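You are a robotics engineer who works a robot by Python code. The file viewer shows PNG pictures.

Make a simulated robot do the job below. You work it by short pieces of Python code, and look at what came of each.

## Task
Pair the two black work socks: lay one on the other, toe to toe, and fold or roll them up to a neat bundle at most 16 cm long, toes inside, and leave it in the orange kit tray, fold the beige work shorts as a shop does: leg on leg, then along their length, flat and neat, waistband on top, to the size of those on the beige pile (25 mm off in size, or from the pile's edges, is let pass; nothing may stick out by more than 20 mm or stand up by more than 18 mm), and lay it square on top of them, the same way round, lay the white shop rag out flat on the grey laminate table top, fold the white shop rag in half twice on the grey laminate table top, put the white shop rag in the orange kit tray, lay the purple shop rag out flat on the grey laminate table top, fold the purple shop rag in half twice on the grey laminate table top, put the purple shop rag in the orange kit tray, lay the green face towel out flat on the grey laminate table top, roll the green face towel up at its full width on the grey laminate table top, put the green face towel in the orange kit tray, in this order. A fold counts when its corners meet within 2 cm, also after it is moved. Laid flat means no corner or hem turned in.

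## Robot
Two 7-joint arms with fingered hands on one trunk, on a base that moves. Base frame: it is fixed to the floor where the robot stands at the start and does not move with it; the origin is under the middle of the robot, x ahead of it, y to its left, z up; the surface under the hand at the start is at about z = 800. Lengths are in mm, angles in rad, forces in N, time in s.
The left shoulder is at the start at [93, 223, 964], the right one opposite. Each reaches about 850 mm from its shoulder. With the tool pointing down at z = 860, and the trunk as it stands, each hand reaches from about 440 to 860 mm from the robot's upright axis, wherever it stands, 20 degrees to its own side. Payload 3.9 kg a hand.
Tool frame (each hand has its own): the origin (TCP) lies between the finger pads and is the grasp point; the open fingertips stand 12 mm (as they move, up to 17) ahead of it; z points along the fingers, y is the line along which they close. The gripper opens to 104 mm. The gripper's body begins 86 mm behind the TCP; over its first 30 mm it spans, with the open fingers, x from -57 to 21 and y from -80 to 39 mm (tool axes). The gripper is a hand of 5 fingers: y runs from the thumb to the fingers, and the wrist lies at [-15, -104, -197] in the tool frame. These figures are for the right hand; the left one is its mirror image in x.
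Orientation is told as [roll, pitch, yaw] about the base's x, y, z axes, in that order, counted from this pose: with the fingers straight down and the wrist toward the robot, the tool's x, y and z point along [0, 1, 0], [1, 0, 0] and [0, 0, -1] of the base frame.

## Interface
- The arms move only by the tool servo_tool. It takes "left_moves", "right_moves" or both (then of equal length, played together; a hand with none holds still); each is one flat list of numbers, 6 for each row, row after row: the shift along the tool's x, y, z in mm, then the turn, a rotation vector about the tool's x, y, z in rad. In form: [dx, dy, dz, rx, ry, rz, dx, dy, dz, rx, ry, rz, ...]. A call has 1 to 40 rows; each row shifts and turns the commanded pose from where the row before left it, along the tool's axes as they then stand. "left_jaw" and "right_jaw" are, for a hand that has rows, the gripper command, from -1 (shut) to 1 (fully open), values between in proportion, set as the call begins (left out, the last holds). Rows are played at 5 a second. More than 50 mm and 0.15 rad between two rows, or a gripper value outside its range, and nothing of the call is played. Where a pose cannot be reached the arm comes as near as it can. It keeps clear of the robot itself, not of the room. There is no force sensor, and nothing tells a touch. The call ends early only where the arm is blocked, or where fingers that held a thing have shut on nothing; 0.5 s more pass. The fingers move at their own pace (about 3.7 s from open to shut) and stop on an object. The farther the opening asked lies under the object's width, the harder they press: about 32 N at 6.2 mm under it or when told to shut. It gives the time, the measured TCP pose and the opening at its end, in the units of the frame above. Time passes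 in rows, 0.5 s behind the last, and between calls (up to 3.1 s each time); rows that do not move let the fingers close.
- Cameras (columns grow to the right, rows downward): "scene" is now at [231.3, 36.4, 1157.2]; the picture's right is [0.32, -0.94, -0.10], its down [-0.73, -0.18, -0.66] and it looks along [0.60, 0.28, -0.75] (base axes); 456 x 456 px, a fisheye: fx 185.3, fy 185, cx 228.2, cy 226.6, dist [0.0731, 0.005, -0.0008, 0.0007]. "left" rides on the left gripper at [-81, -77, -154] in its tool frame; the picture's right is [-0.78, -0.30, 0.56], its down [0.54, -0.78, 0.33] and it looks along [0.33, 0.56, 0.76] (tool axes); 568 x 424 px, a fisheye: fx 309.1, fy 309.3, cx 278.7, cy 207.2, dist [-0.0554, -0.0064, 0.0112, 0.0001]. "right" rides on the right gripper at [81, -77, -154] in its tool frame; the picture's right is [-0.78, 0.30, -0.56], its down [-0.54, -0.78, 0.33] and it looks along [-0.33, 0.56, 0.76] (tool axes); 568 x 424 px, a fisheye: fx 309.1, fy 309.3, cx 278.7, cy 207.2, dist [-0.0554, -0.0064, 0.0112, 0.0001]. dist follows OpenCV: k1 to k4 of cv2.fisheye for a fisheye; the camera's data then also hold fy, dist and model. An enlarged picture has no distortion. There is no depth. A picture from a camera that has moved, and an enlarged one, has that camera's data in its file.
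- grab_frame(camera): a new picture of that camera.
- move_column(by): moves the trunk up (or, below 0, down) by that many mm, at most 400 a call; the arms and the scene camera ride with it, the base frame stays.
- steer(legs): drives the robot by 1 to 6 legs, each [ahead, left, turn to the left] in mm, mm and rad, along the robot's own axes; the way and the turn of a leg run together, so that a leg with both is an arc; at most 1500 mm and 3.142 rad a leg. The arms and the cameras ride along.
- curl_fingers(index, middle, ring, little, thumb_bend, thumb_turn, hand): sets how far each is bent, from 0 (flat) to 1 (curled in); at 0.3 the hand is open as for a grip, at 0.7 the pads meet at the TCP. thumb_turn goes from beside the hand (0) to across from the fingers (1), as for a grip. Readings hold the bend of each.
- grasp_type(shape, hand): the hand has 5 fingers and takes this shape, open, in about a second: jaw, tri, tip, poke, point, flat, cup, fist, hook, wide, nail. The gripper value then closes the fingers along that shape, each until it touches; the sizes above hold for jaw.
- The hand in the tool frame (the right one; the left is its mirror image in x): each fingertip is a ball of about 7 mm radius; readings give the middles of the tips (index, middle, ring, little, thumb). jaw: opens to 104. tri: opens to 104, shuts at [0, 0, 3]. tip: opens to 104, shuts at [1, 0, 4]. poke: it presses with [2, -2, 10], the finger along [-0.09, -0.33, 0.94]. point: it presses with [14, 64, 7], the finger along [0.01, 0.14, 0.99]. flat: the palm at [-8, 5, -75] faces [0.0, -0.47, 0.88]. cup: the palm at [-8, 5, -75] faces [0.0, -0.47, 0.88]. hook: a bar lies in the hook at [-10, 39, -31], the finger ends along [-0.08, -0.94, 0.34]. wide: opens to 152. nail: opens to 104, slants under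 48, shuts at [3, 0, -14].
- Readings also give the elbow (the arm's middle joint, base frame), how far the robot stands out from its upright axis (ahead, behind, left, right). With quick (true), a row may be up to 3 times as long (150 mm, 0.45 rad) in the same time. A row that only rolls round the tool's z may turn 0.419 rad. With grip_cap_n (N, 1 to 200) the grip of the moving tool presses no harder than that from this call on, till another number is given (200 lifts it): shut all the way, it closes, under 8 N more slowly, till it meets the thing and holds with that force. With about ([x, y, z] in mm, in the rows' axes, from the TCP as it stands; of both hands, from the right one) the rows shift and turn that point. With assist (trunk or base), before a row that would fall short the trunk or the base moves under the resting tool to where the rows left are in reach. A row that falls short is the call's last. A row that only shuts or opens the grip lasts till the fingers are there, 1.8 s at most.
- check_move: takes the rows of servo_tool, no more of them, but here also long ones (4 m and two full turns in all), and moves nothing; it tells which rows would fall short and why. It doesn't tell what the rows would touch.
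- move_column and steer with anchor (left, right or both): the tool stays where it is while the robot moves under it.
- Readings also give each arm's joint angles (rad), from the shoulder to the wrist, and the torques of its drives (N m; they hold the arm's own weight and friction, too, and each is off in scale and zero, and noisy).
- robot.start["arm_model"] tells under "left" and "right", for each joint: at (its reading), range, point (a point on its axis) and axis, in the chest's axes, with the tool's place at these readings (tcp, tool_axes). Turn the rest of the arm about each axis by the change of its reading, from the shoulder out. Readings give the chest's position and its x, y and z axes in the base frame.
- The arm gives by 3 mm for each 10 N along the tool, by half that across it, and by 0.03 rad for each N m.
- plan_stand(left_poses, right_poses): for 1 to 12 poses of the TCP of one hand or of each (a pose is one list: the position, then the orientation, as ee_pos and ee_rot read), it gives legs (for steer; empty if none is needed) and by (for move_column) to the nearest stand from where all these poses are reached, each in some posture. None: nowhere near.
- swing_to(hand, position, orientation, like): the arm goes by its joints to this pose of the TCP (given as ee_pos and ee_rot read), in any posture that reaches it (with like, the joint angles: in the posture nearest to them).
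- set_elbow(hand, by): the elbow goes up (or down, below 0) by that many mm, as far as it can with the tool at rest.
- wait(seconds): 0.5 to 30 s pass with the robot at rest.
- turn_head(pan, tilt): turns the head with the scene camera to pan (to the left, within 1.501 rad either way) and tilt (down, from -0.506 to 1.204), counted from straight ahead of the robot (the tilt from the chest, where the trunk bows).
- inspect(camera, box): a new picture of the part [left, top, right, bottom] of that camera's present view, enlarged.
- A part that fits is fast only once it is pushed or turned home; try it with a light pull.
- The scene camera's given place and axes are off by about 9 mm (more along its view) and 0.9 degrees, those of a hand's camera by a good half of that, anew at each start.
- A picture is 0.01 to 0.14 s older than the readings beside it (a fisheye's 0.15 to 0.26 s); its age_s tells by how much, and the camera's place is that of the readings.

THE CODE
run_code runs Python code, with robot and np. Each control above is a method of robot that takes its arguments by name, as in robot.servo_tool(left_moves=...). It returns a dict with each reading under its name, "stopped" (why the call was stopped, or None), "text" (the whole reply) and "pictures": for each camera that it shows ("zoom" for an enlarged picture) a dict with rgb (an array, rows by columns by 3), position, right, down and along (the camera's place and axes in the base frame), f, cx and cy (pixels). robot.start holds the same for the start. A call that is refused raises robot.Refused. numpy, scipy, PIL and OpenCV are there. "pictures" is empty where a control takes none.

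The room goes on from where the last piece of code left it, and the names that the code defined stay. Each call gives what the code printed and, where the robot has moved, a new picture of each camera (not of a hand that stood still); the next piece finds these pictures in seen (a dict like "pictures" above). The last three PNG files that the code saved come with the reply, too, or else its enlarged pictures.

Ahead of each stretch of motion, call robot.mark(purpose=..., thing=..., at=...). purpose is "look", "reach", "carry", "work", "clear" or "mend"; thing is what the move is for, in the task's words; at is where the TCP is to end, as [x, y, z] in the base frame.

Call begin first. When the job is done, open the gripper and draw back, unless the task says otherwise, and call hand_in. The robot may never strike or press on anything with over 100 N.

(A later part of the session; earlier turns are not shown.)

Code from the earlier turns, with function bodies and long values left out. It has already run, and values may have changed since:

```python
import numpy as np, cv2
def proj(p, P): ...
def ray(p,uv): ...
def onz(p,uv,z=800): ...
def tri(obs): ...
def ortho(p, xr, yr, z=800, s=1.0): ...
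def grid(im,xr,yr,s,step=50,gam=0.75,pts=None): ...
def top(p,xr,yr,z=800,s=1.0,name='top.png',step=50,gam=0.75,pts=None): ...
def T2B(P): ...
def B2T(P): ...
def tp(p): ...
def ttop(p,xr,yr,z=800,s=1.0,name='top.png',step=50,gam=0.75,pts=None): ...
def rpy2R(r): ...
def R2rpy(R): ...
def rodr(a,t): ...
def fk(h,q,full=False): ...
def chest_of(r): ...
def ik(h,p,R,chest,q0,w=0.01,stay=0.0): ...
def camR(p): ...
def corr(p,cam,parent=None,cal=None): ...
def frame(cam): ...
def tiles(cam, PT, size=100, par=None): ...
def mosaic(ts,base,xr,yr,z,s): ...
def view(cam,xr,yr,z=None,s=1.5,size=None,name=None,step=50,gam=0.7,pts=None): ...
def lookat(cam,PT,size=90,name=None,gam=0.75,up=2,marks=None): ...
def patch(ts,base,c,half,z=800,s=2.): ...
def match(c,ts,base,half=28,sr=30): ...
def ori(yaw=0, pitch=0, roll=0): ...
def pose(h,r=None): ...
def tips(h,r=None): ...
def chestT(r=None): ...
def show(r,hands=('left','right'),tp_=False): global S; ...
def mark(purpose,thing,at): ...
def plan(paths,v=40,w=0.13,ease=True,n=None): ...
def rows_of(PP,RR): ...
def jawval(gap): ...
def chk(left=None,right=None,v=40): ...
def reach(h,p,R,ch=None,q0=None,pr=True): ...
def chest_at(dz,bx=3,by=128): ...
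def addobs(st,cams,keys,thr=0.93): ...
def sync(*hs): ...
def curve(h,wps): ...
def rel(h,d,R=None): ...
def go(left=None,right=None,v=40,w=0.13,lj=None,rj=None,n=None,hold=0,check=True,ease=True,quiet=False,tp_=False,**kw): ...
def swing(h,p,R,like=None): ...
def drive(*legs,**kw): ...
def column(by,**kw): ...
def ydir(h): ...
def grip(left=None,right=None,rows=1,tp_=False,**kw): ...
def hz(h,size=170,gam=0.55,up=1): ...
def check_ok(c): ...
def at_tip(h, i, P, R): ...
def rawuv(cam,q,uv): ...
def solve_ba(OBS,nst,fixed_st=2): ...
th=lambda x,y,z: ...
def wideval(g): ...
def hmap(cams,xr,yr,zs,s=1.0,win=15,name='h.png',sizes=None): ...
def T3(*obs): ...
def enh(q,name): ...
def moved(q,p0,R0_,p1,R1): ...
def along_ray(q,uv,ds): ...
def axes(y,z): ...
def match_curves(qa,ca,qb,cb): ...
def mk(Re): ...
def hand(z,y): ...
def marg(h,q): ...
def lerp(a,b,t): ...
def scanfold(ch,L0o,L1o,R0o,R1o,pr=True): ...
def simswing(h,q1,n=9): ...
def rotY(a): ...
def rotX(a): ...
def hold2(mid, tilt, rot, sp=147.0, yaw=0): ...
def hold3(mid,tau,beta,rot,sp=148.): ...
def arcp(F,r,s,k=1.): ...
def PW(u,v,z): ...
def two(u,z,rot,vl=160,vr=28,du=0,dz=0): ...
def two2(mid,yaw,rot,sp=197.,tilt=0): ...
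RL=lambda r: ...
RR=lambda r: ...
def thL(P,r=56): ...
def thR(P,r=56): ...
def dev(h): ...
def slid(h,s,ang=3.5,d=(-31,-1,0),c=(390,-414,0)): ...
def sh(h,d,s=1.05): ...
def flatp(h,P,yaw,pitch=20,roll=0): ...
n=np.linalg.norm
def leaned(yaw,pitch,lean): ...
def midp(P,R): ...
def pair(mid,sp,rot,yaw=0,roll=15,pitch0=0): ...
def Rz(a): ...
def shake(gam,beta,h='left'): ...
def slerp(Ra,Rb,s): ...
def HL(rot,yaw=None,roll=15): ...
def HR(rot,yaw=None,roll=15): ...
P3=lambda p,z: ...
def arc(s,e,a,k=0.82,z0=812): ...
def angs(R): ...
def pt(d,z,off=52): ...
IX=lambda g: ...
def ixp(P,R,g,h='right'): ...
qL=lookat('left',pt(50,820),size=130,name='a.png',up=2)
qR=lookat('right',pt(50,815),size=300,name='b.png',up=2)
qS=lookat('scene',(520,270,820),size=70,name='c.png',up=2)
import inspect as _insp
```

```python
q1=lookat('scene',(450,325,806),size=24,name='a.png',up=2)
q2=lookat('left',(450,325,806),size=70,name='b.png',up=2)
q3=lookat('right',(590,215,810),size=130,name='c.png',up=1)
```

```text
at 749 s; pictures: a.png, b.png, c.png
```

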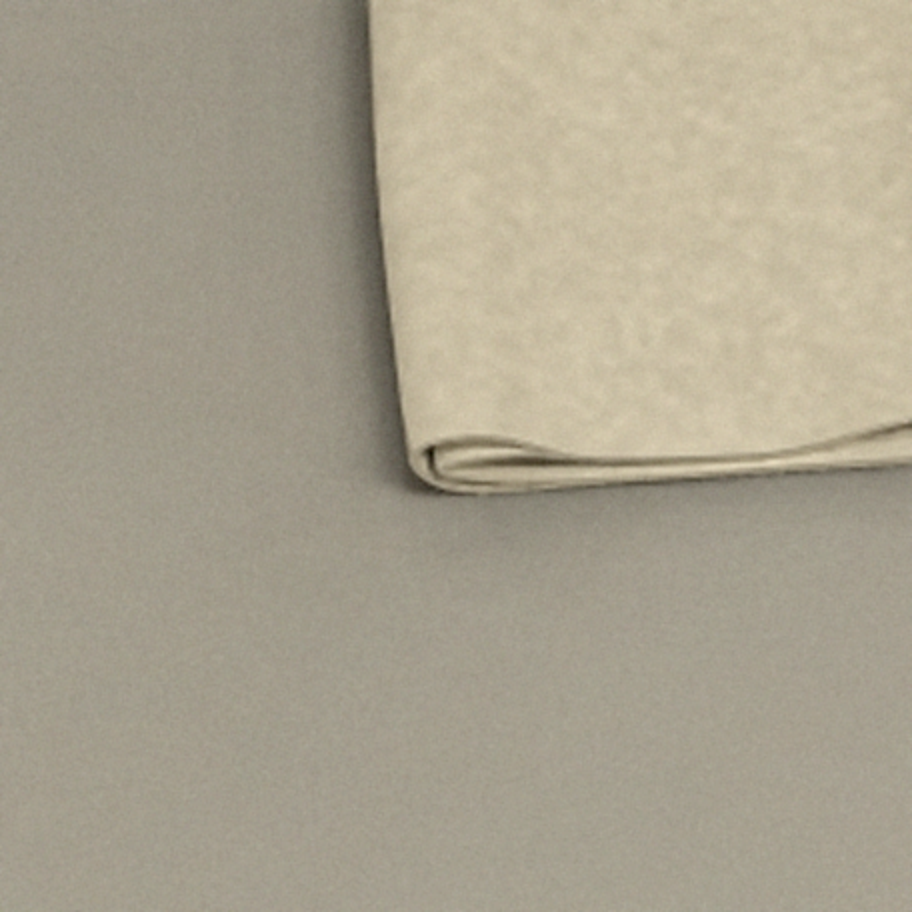

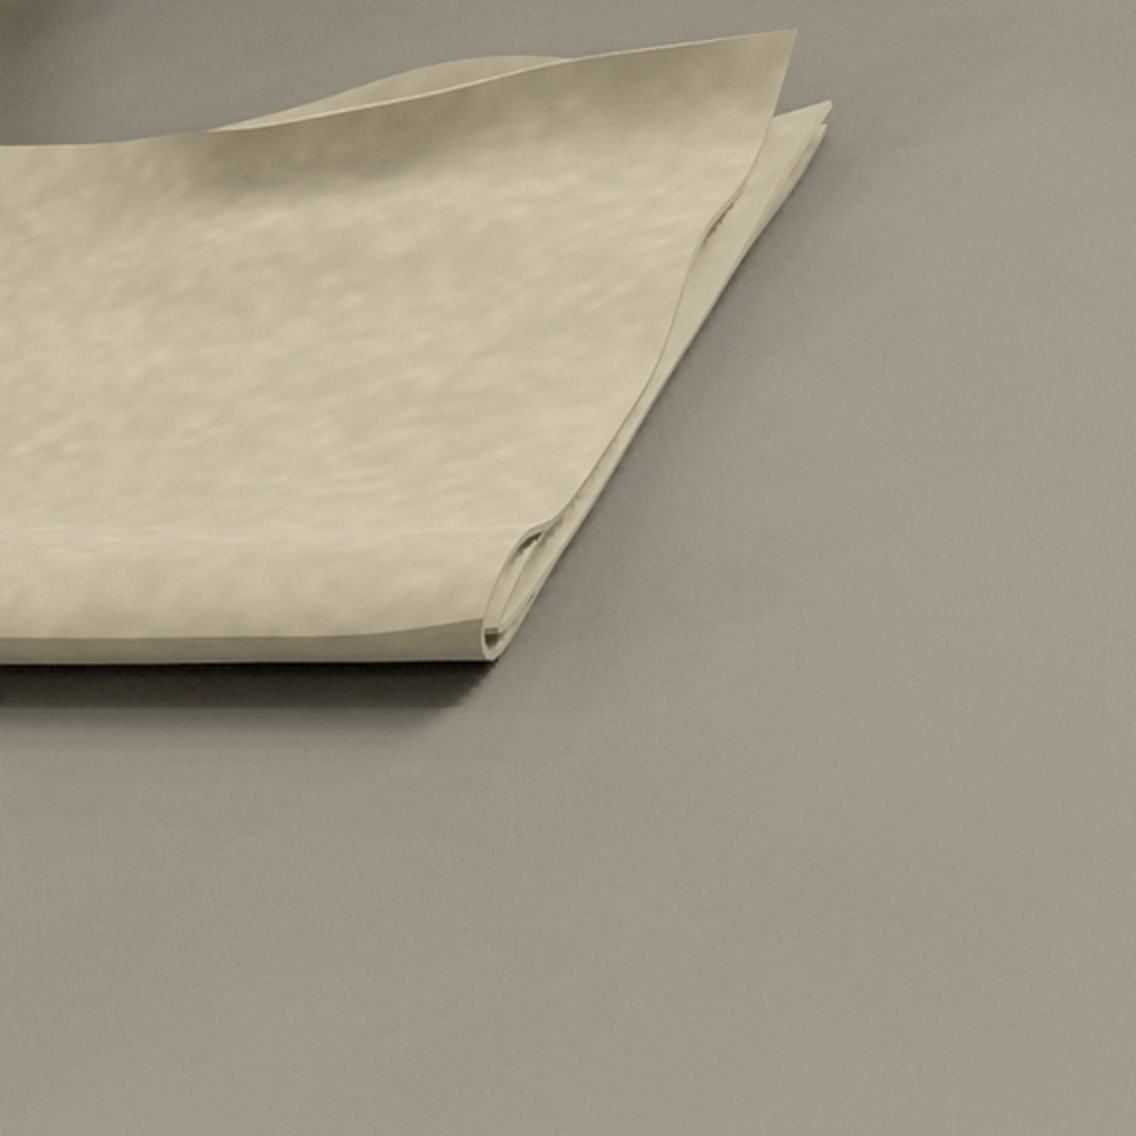

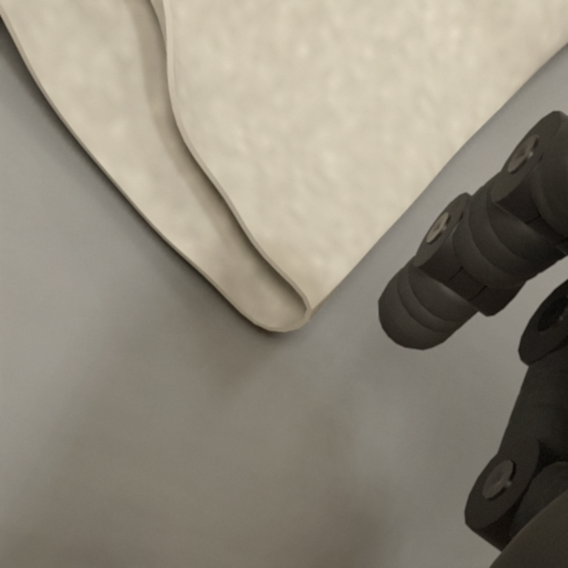

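```python
for yaw_,pit,rol in [(93,12,0),(93,12,-15),(93,40,0),(93,40,-15),(75,12,0),(75,40,0)]:
    R=ori(yaw_,pit,rol); p=midp(np.array([482,217,818.5]),R)
    try:
        print(yaw_,pit,rol,p.round(1),R[:,2].round(2),R[:,1].round(2),reach('right',p,R,chest_at(100,-28,310)))
    except Exception as e: print('ERR',e)
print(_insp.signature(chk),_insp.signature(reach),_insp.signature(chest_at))
q1=lookat('scene',(490,210,815),size=40,name='a.png',up=2)
q2=lookat('right',(490,210,815),size=120,name='b.png',up=2)
q3=lookat('left',(490,210,815),size=60,name='c.png',up=2)
```

```text
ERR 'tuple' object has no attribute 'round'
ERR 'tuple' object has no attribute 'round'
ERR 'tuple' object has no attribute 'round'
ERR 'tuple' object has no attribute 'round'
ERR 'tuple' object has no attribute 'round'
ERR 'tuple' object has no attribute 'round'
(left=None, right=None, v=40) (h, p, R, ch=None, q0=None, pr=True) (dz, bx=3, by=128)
at 749 s; pictures: a.png, b.png, c.png
```

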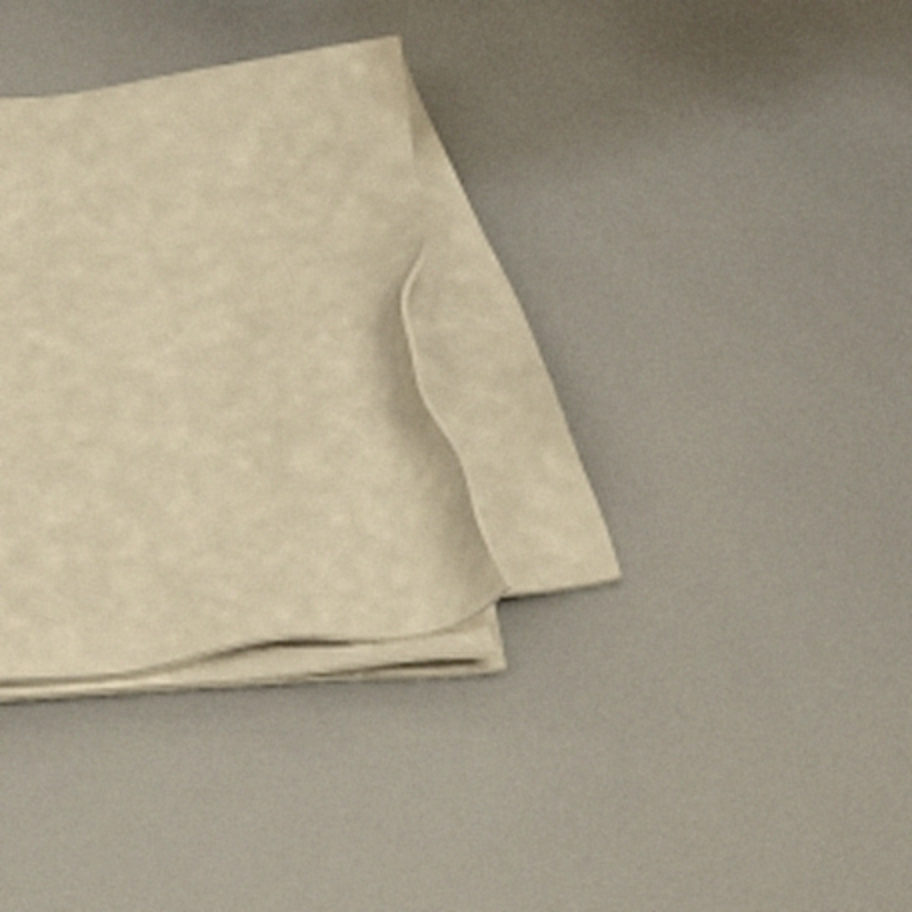

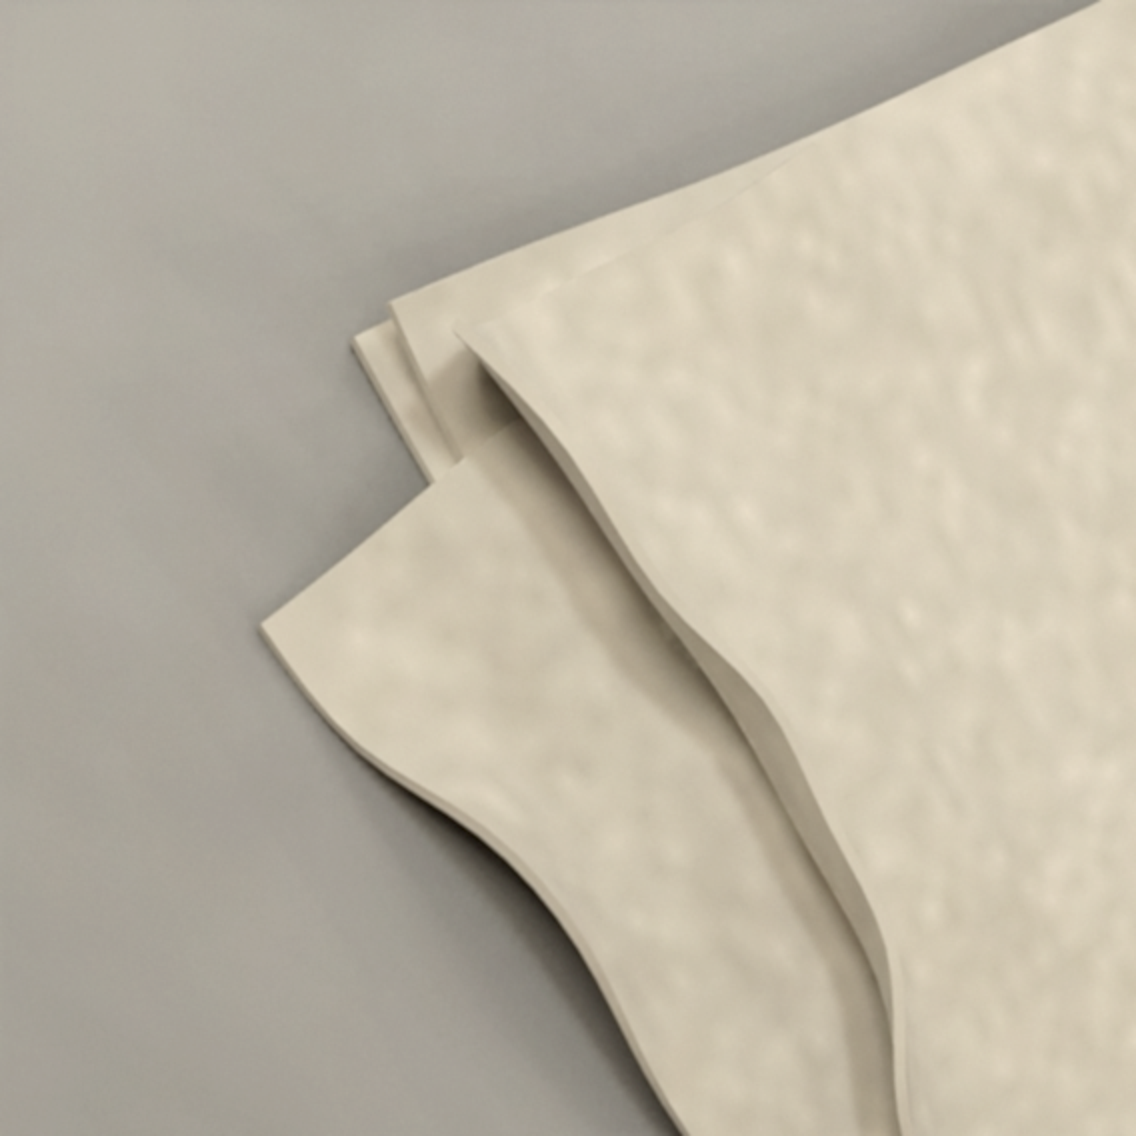

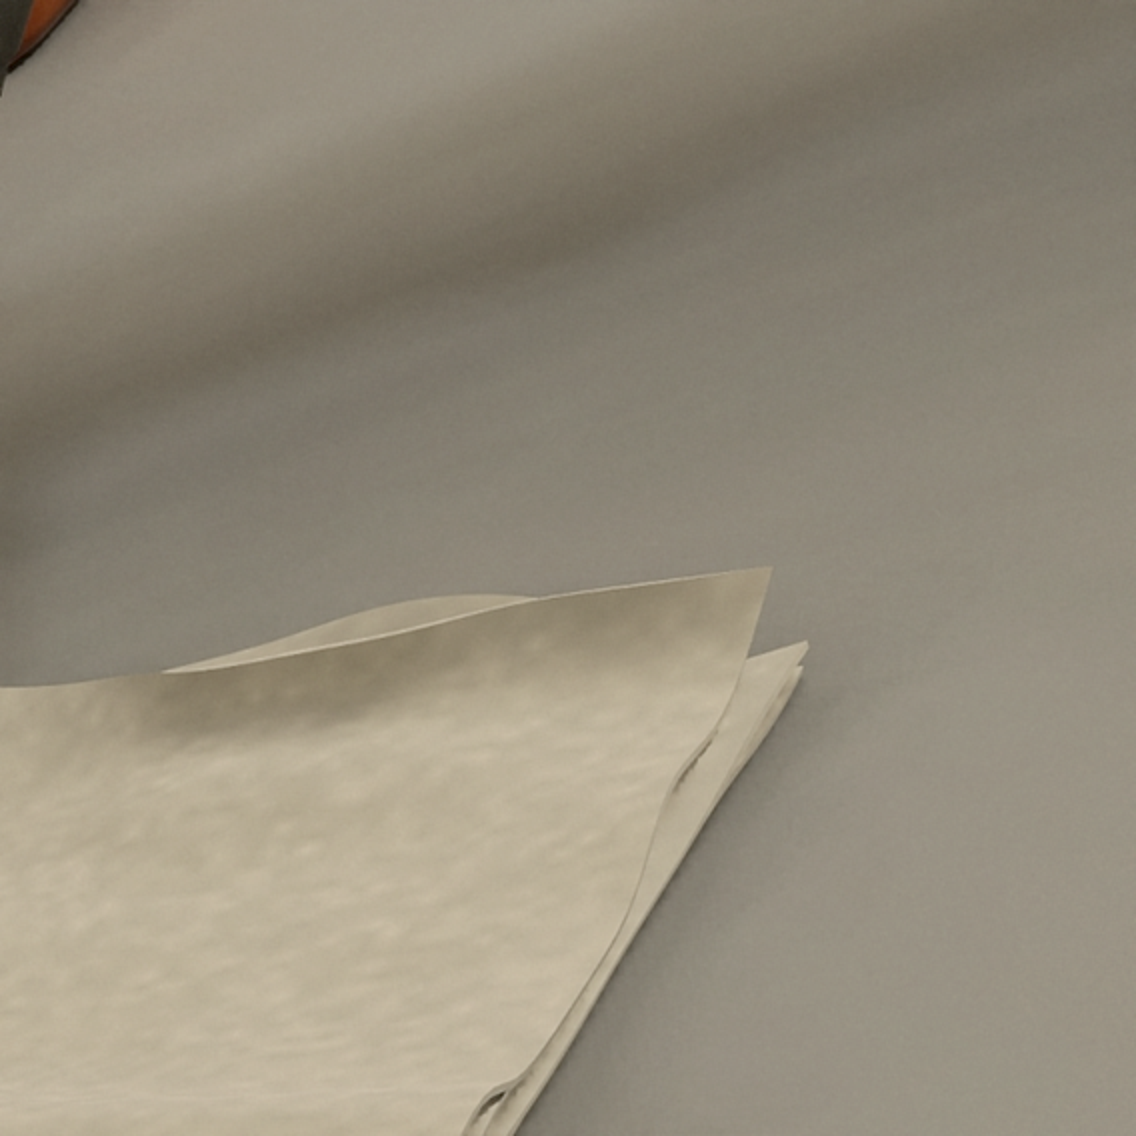

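```python
def curve3(qa,pa,qb,pb):
    pb=np.array(pb,float); t=np.linspace(0,len(pb)-1,200)
    B=np.c_[np.interp(t,range(len(pb)),pb[:,0]),np.interp(t,range(len(pb)),pb[:,1])]
    out=[]
    for uv in pa:
        a0=np.array(onz(qa,uv,795)); a1=np.array(onz(qa,uv,845)); best=None
        for w_ in B:
            b0=np.array(onz(qb,w_,795)); b1=np.array(onz(qb,w_,845))
            A_=np.c_[a1-a0,-(b1-b0)]; s_,res,_,_=np.linalg.lstsq(A_,b0-a0,rcond=None)
            e=np.linalg.norm(A_@s_-(b0-a0))
            if best is None or e<best[0]: best=(e,a0+s_[0]*(a1-a0))
        out.append(best[1]); print(uv,best[1].round(1),round(best[0],2))
    return np.array(out)
print(onz(q2,(457,331),818),onz(q3,(772,568),818),onz(q1,(510,588),818))
E=curve3(q2,[(457,331),(520,395),(600,500),(650,578),(700,630),(760,690),(830,820),(885,935),(895,1050)],q3,[(790,566),(772,568),(540,599),(400,630),(280,657),(165,671),(0,687)])
print('D');E2=curve3(q2,[(380,765),(450,805),(520,865),(570,935),(610,1020)],q3,[(560,602),(540,599),(470,594),(410,599),(330,622),(240,651),(165,671)])
for yaw_,pit,rol in [(93,12,0),(93,12,-15),(93,40,0),(93,40,-15),(75,12,0),(75,40,0)]:
    R=ori(yaw_,pit,rol); p,_=midp(np.array([482,217,818.5]),R)
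    print(yaw_,pit,rol,p.round(1),R[:,2].round(2),R[:,1].round(2)); reach('right',p,R,chest_at(100,-28,310))
```

```text
[460.59 206.32 818.  ] [458.85 206.15 818.  ] [460.24 206.91 818.  ]
(457, 331) [460.6 206.3 818.1] 0.32
(520, 395) [467.4 208.3 819.1] 0.13
(600, 500) [478.  210.  819.9] 0.19
(650, 578) [485.8 210.7 819.9] 0.13
(700, 630) [491.8 212.7 820.2] 0.11
(760, 690) [499.  215.2 820.7] 0.09
(830, 820) [512.7 216.2 819.3] 0.04
(885, 935) [525.1 215.9 818.8] 0.08
(895, 1050) [535.7 211.8 816.3] 0.01
D
(380, 765) [489.6 184.3 803.9] 0.15
(450, 805) [495.5 186.9 807.3] 0.0
(520, 865) [503.1 188.8 809.8] 0.05
(570, 935) [510.8 189.6 809.8] 0.09
(610, 1020) [519.7 189.6 808. ] 0.03
93 12 0 [482.  216.3 821.9] [-0.01  0.21 -0.98] [-0.05  0.98  0.21]
right [482. 216. 822.] [93. 12.  0.] q [ 1.17  0.66 -0.99  1.51  1.82 -1.24 -0.99] err 0.0 0.0 el [ 262. -102.  946.]
93 12 -15 [481.1 216.3 821.8] [ 0.25  0.21 -0.94] [-0.05  0.98  0.21]
right [481. 216. 822.] [ 93.  12. -15.] q [ 1.05  0.75 -0.91  1.75  1.62 -1.05 -0.98] err 0.0 0.0 el [ 230. -126.  931.]
93 40 0 [482.1 214.8 821.2] [-0.03  0.64 -0.77] [-0.04  0.76  0.64]
right [482. 215. 821.] [93. 40. -0.] q [ 0.81  0.51 -0.49  1.35  1.99 -1.38 -1.31] err 0.0 0.0 el [218. -67. 859.]
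93 40 -15 [481.2 214.8 821.1] [ 0.23  0.63 -0.74] [-0.04  0.76  0.64]
right [481. 215. 821.] [ 93.  40. -15.] q [ 0.64  0.57 -0.41  1.59  1.91 -1.13 -1.38] err 0.0 0.0 el [174. -86. 839.]
75 12 0 [481.8 216.3 821.9] [ 0.05  0.2  -0.98] [0.25 0.94 0.21]
right [482. 216. 822.] [75. 12.  0.] q [ 1.09  0.74 -0.95  1.72  1.59 -1.04 -0.6 ] err 0.0 0.0 el [ 237. -124.  938.]
75 40 0 [481.4 214.8 821.2] [ 0.17  0.62 -0.77] [0.2  0.74 0.64]
right [481. 215. 821.] [75. 40.  0.] q [ 0.6   0.58 -0.39  1.65  1.82 -1.05 -1.09] err 0.0 0.0 el [165. -88. 835.]
at 749 s; pictures: none, as the robot has not moved
```

```python
R=ori(93,12,-8)
P=np.array([476,216,818.5])
mark('mend','white shop rag',midp(P,R)[0])
r=go(right=[midp(P+[25,-6,36],R),midp(P+[2,0,16],R),midp(P,R)],v=22,rj=jawval(24),hold=3,grip_cap_n=5)
print(tips('right')[[0,4]].round(1)); dev('right')
q1=lookat('scene',(480,210,815),size=40,name='a.png',up=2)
q2=lookat('right',(480,210,815),size=160,name='b.png',up=1.5)
q3=lookat('left',(480,210,815),size=60,name='c.png',up=1.5)
```

```text
t 751.4 stopped None baseT [-28. 310.] 0.001
  right [474.4 214.3 822.1] ypr [93.2 11.6 -8.1] gap 23.8 q [ 1.26  0.79 -1.21  1.65  1.87 -0.99 -1.03] el [ 243. -131.  982.]
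[[473.3 233.5 821.8]
 [475.7 195.3 814.7]]
Traceback (most recent call last):
  File "code256", line 7, in <module>
    q2=lookat('right',(480,210,815),size=160,name='b.png',up=1.5)
TypeError: 'float' object cannot be interpreted as an integer
at 751 s; pictures: scene, right, a.png
```

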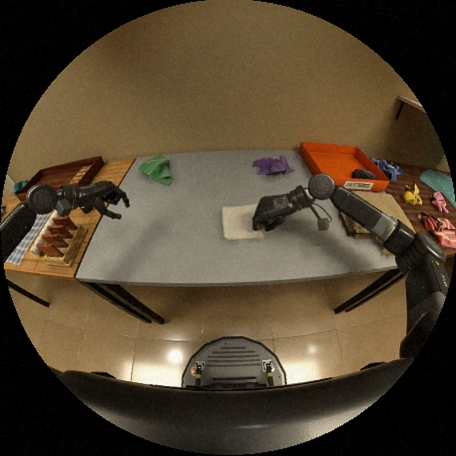

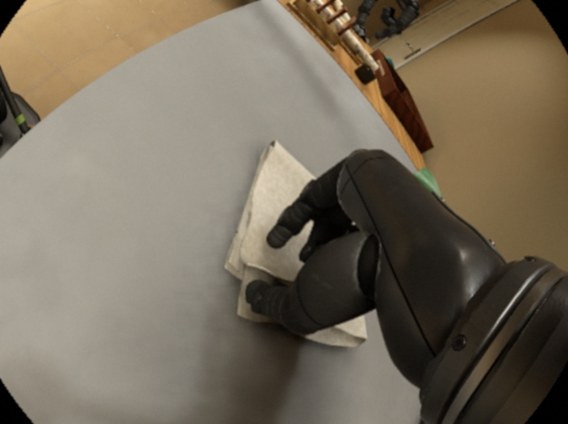

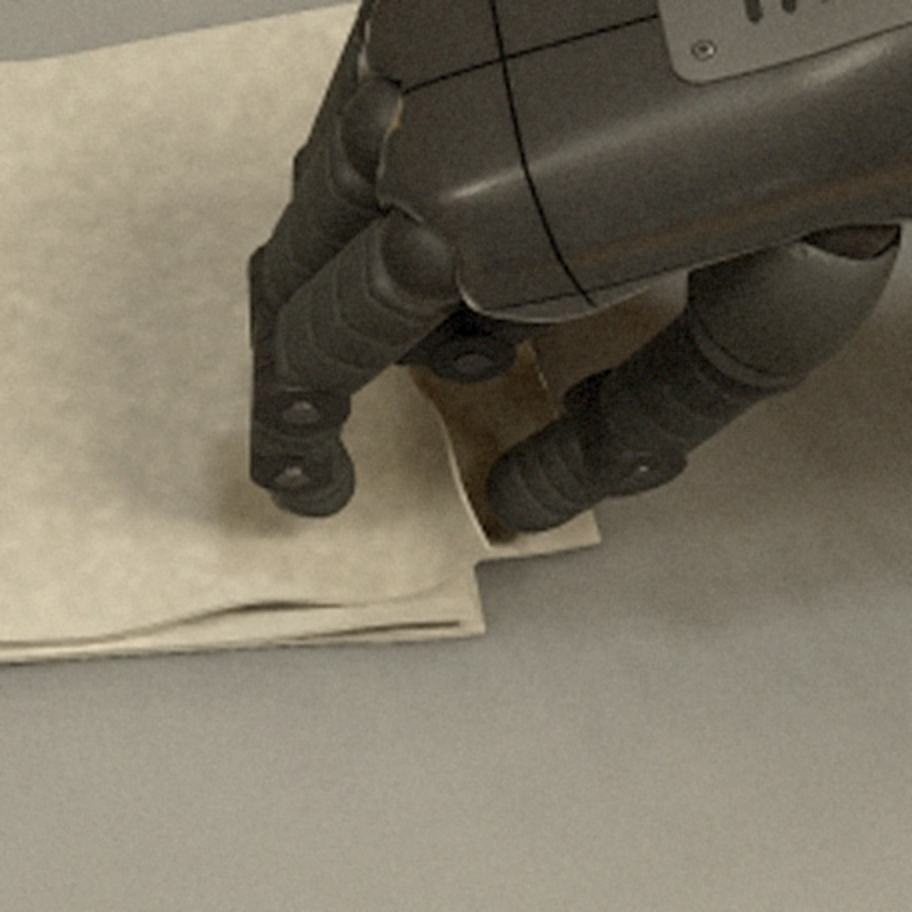

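```python
q2=lookat('right',(480,210,815),size=130,name='b.png',up=2)
q3=lookat('left',(480,210,815),size=60,name='c.png',up=2)
```

```text
at 751 s; pictures: b.png, c.png
```

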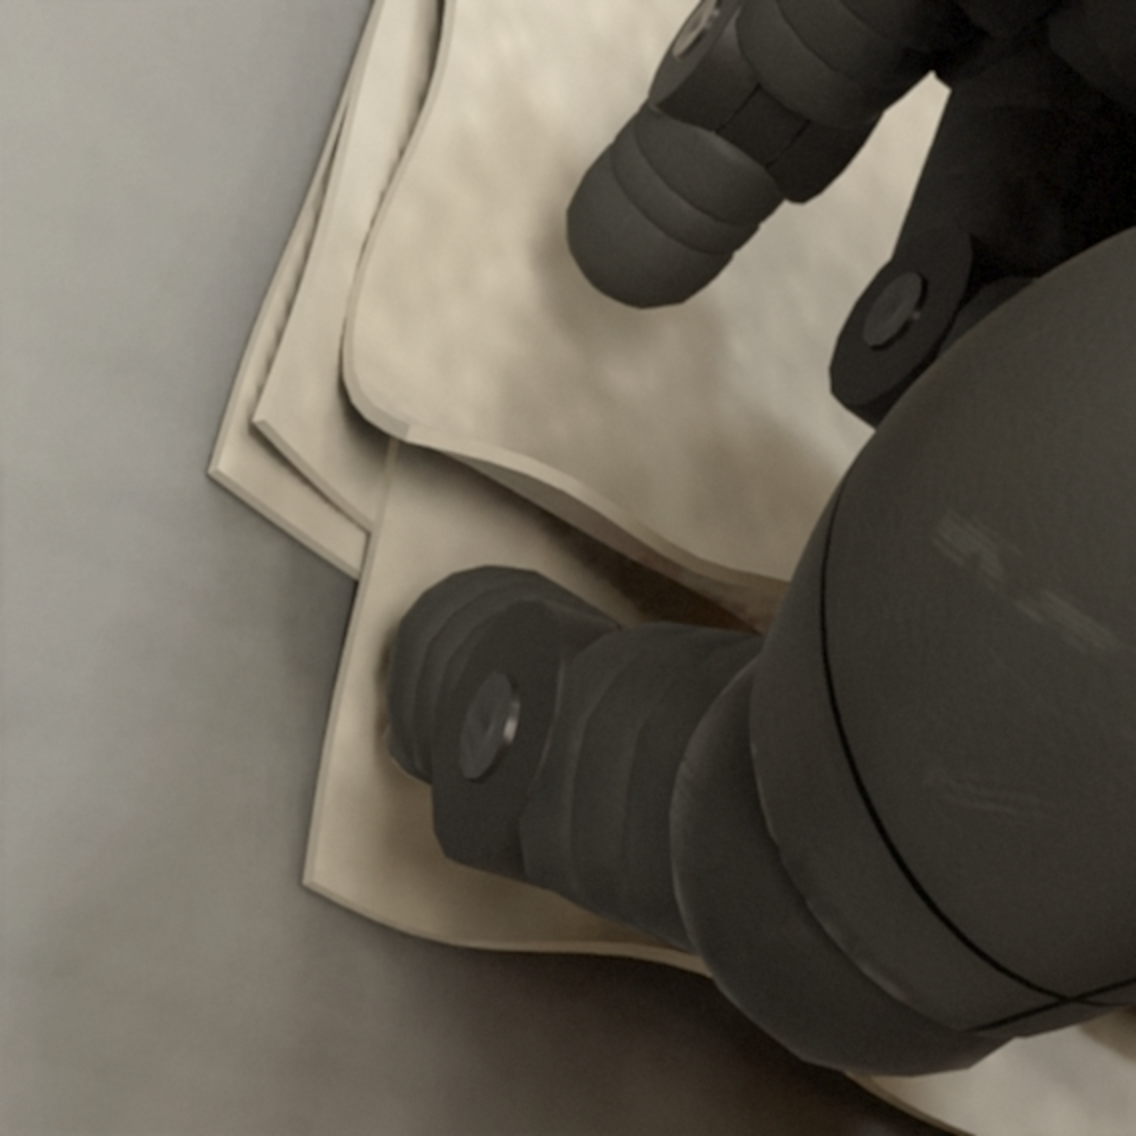

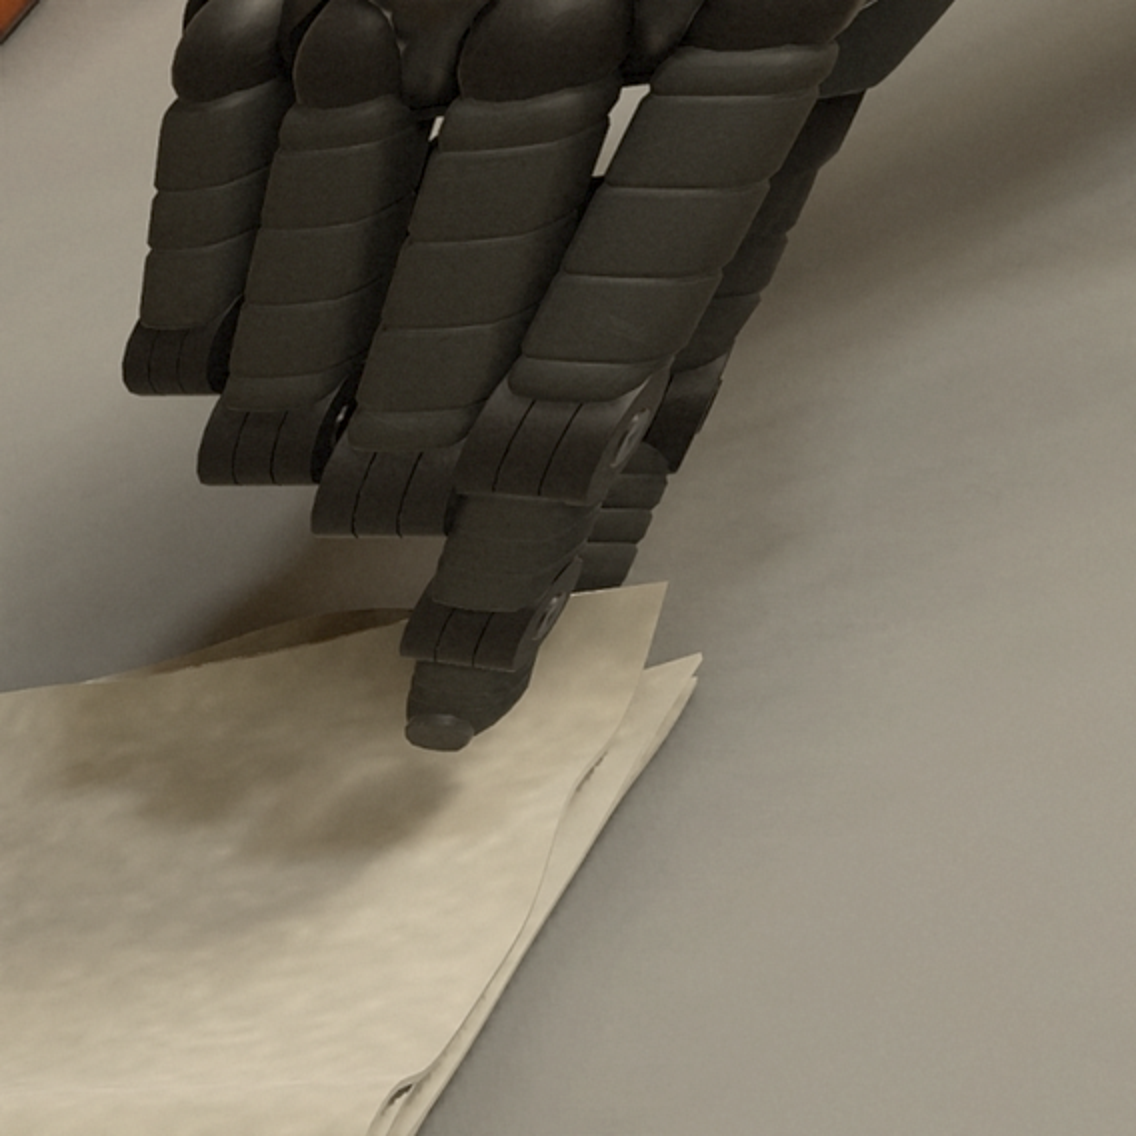

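```python
P=np.array([476,218.5,818.3])
mark('mend','white shop rag',midp(P,R)[0])
r=go(right=[midp(P,R)],n=2,rj=-1,hold=7,grip_cap_n=5)
print(tips('right')[[0,4]].round(1)); dev('right')
q1=lookat('scene',(480,210,815),size=40,name='a.png',up=2)
q2=lookat('right',(480,210,815),size=130,name='b.png',up=2)
```

```text
t 753.7 stopped None baseT [-28. 310.] 0.001
  right [475.3 216.9 822.1] ypr [93.2 11.6 -8.1] gap 0.0 q [ 1.26  0.78 -1.21  1.64  1.87 -0.99 -1.03] el [ 244. -129.  982.]
[[473.8 222.8 817.4]
 [476.4 210.5 815.8]]
at 754 s; pictures: scene, right, a.png, b.png
```

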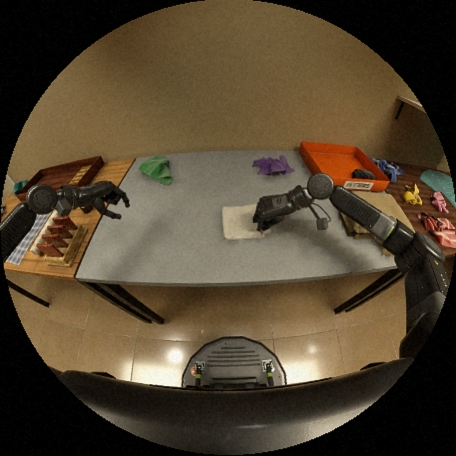

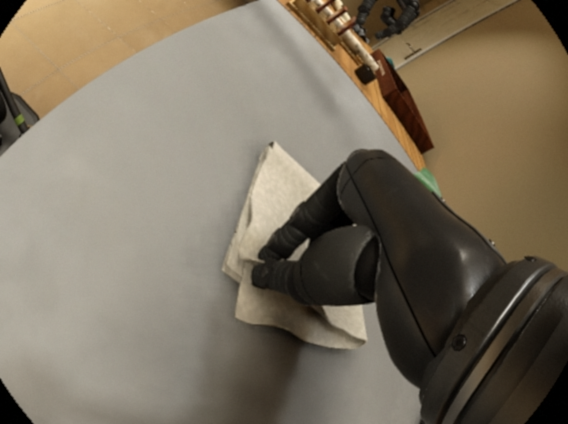

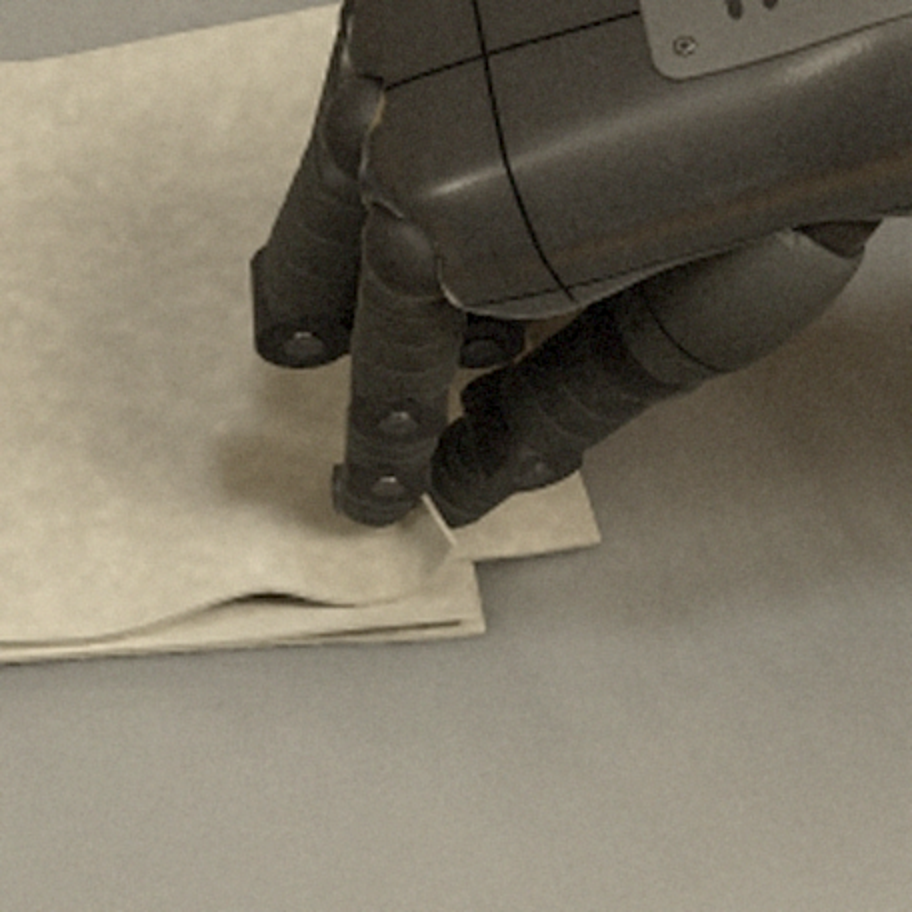

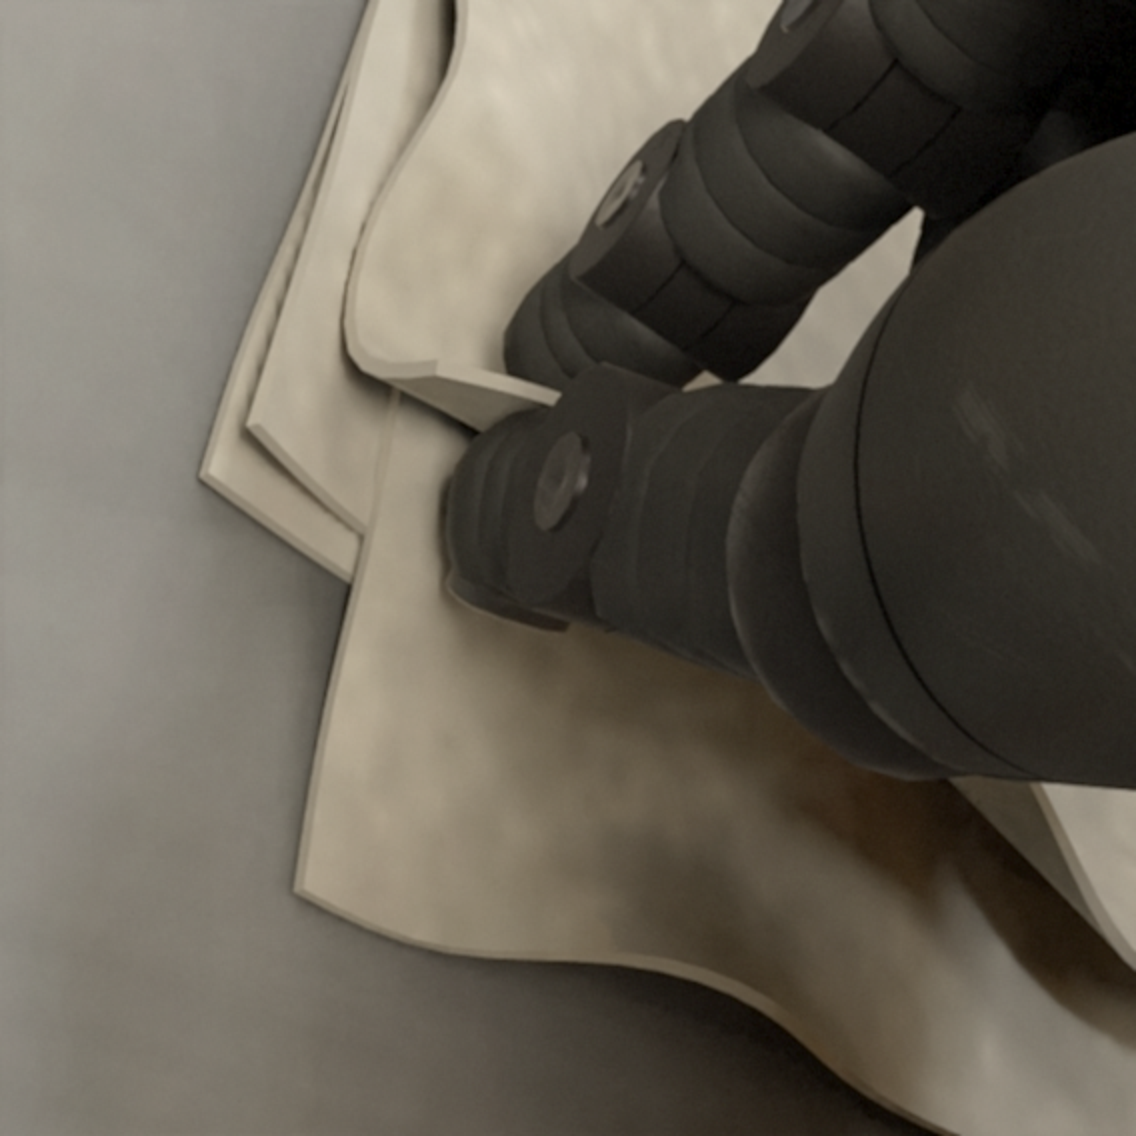

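```python
R2=ori(93,32,-8)
P2=np.array([481,199,819.5])
mark('mend','white shop rag',midp(P2,R2)[0])
r=go(right=[midp([478,211,821],ori(93,21,-8)),midp(P2,R2)],n=6,hold=3)
print(tips('right')[[0,4]].round(1)); dev('right')
q1=lookat('scene',(470,240,815),size=55,name='a.png',up=2)
q2=lookat('right',(480,205,815),size=130,name='b.png',up=2)
q3=lookat('left',(470,280,810),size=110,name='c.png',up=2)
```

```text
t 755.9 stopped None baseT [-28. 310.] 0.001
  right [480.1 196.3 822.5] ypr [93.3 31.8 -8.4] gap 0.0 q [ 1.02  0.82 -1.    1.51  2.26 -1.   -1.44] el [ 209. -141.  941.]
[[478.6 203.5 820.1]
 [481.1 192.5 814.4]]
at 756 s; pictures: scene, right, a.png, b.png, c.png
```

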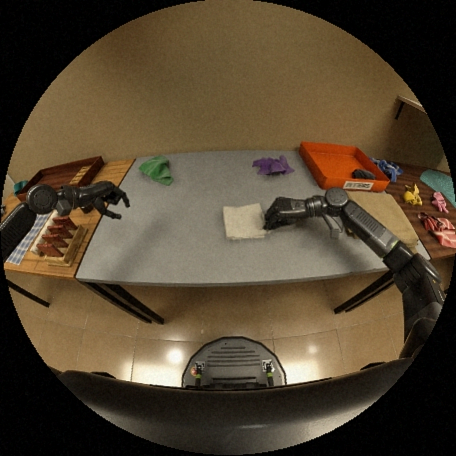

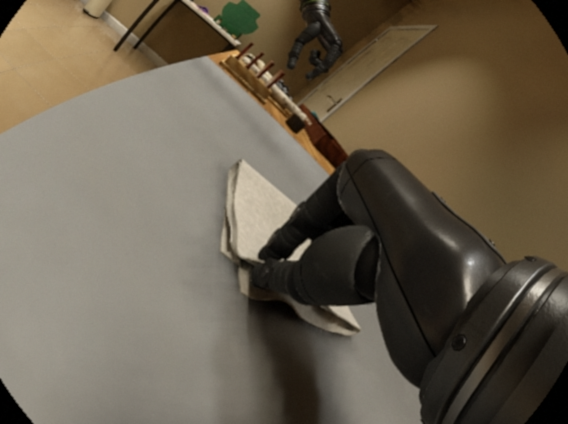

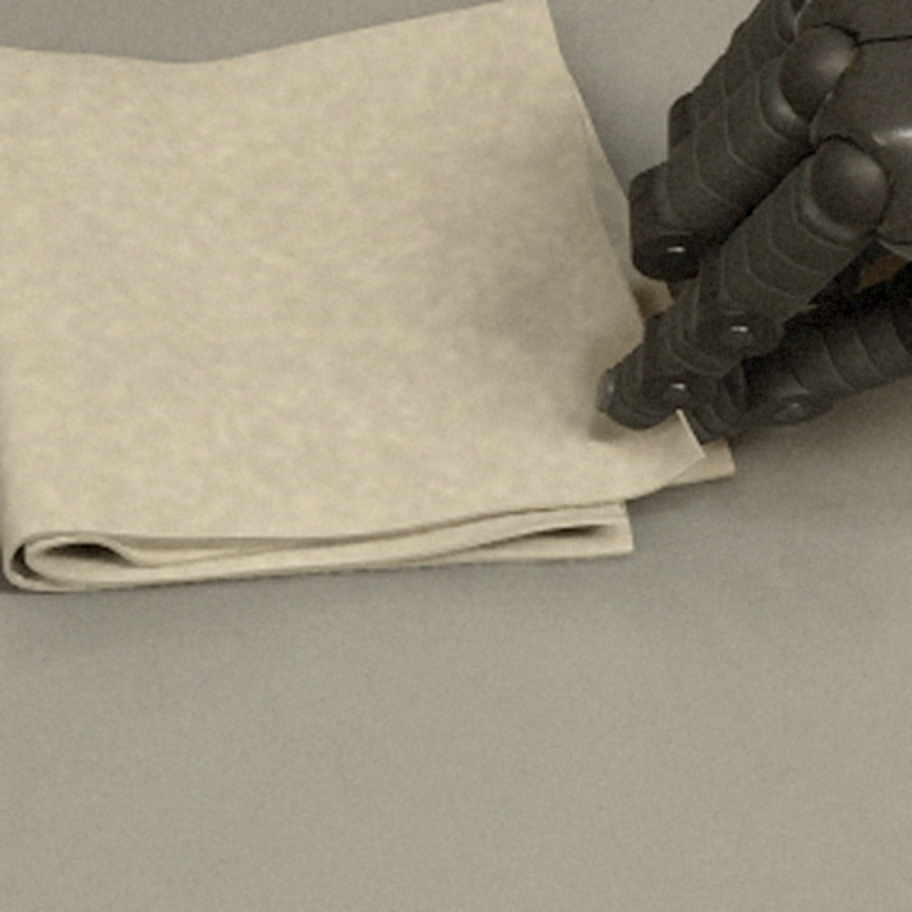

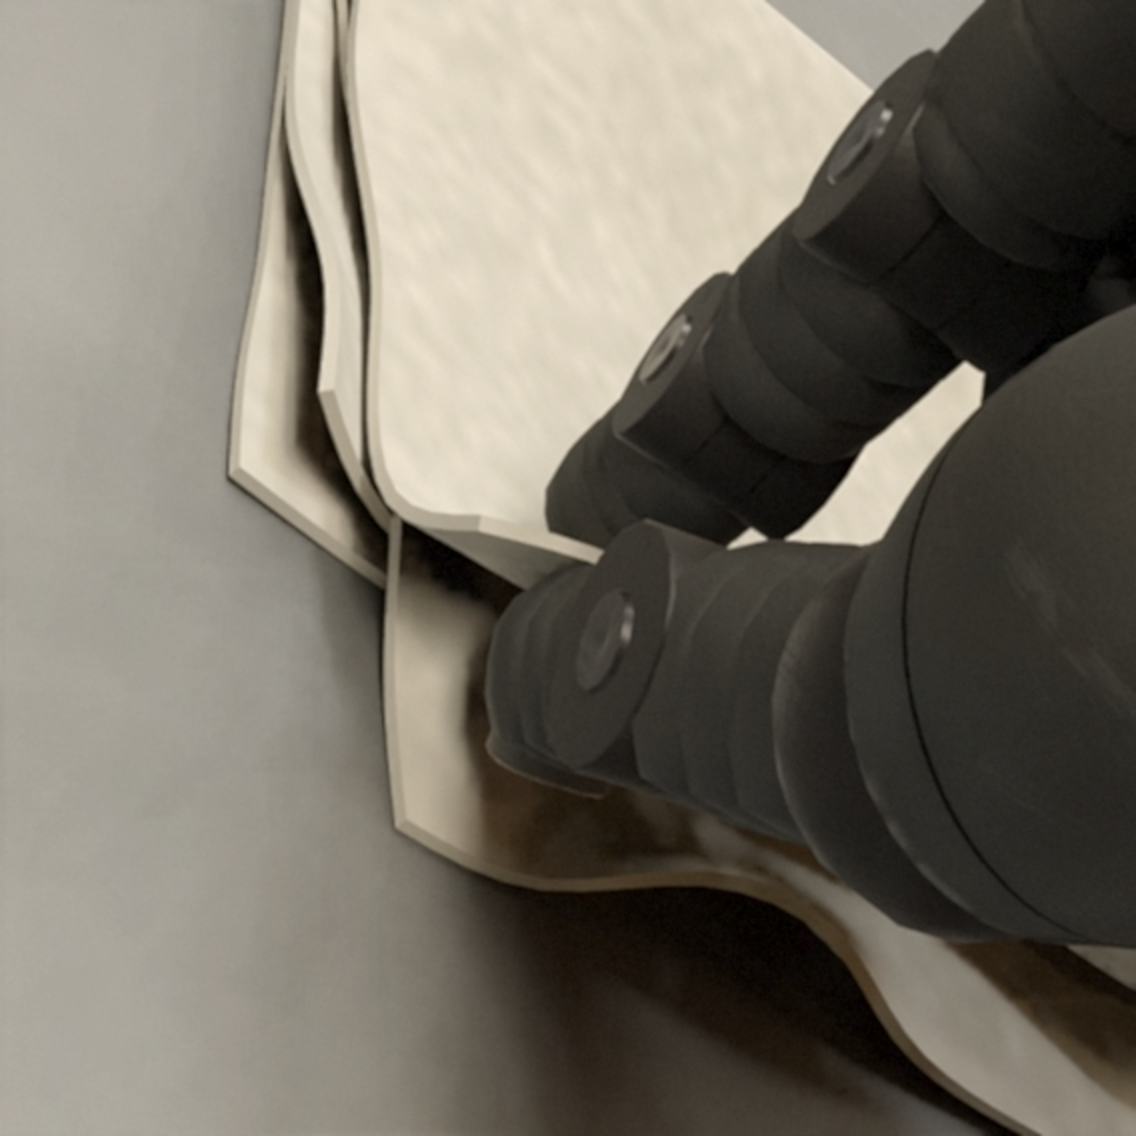

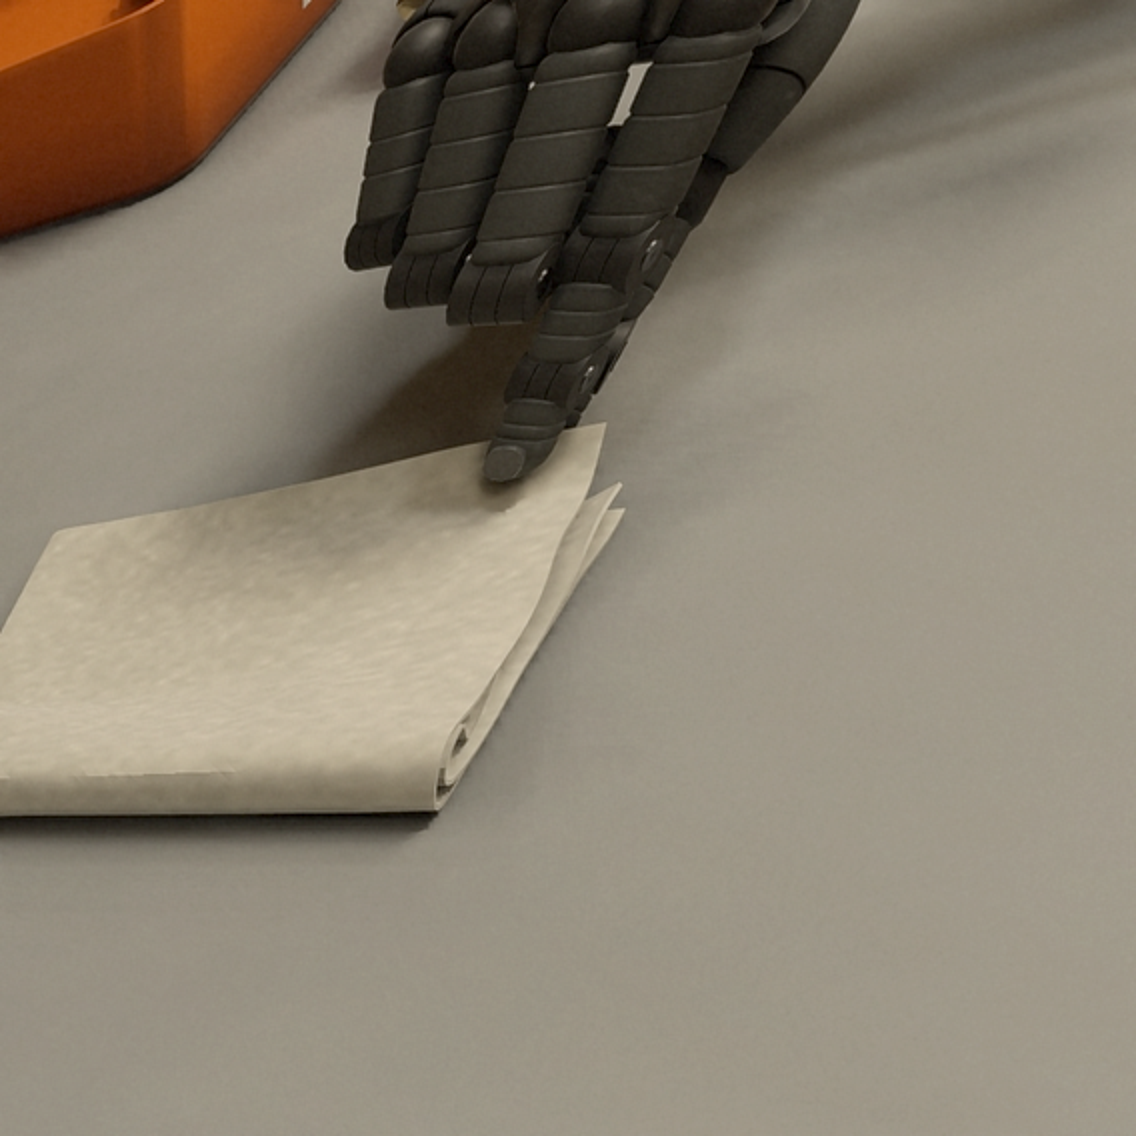

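```python
A_=T3((q1,(704,456)),(q2,(477,517)),(q3,(605,423)))
B_=T3((q1,(633,551)),(q2,(233,474)),(q3,(624,510)))
C_=T3((q1,(626,506)),(q2,(325,392)),(q3,(621,484)))
D_=T3((q1,(734,473)),(q2,(400,826)))
def pr4(**k):
    ks=list(k)
    for a in ks: print(a,np.round(k[a],1))
    print({a+b:(round(float(n(np.array(k[a])-k[b])),1),round(float(n((np.array(k[a])-k[b])[:2])),1)) for i,a in enumerate(ks) for b in ks[i+1:]})
print(A_,B_,C_,D_)
v=view('scene',(420,640),(150,380),z=806,s=4,name='a.png',step=20)
```

```text
[464.8 192.8 818.7] [0.6 0.4 0.6]
[455.  205.3 801.4] [0.8 0.5 0.8]
[456.6 207.9 811. ] [2.3 0.9 1.7]
[475.3 182.7 800.2] [0.1 0.1]
[464.79 192.79 818.68] [455.01 205.31 801.42] [456.58 207.87 811.  ] [475.28 182.71 800.16]
at 756 s; pictures: a.png
```

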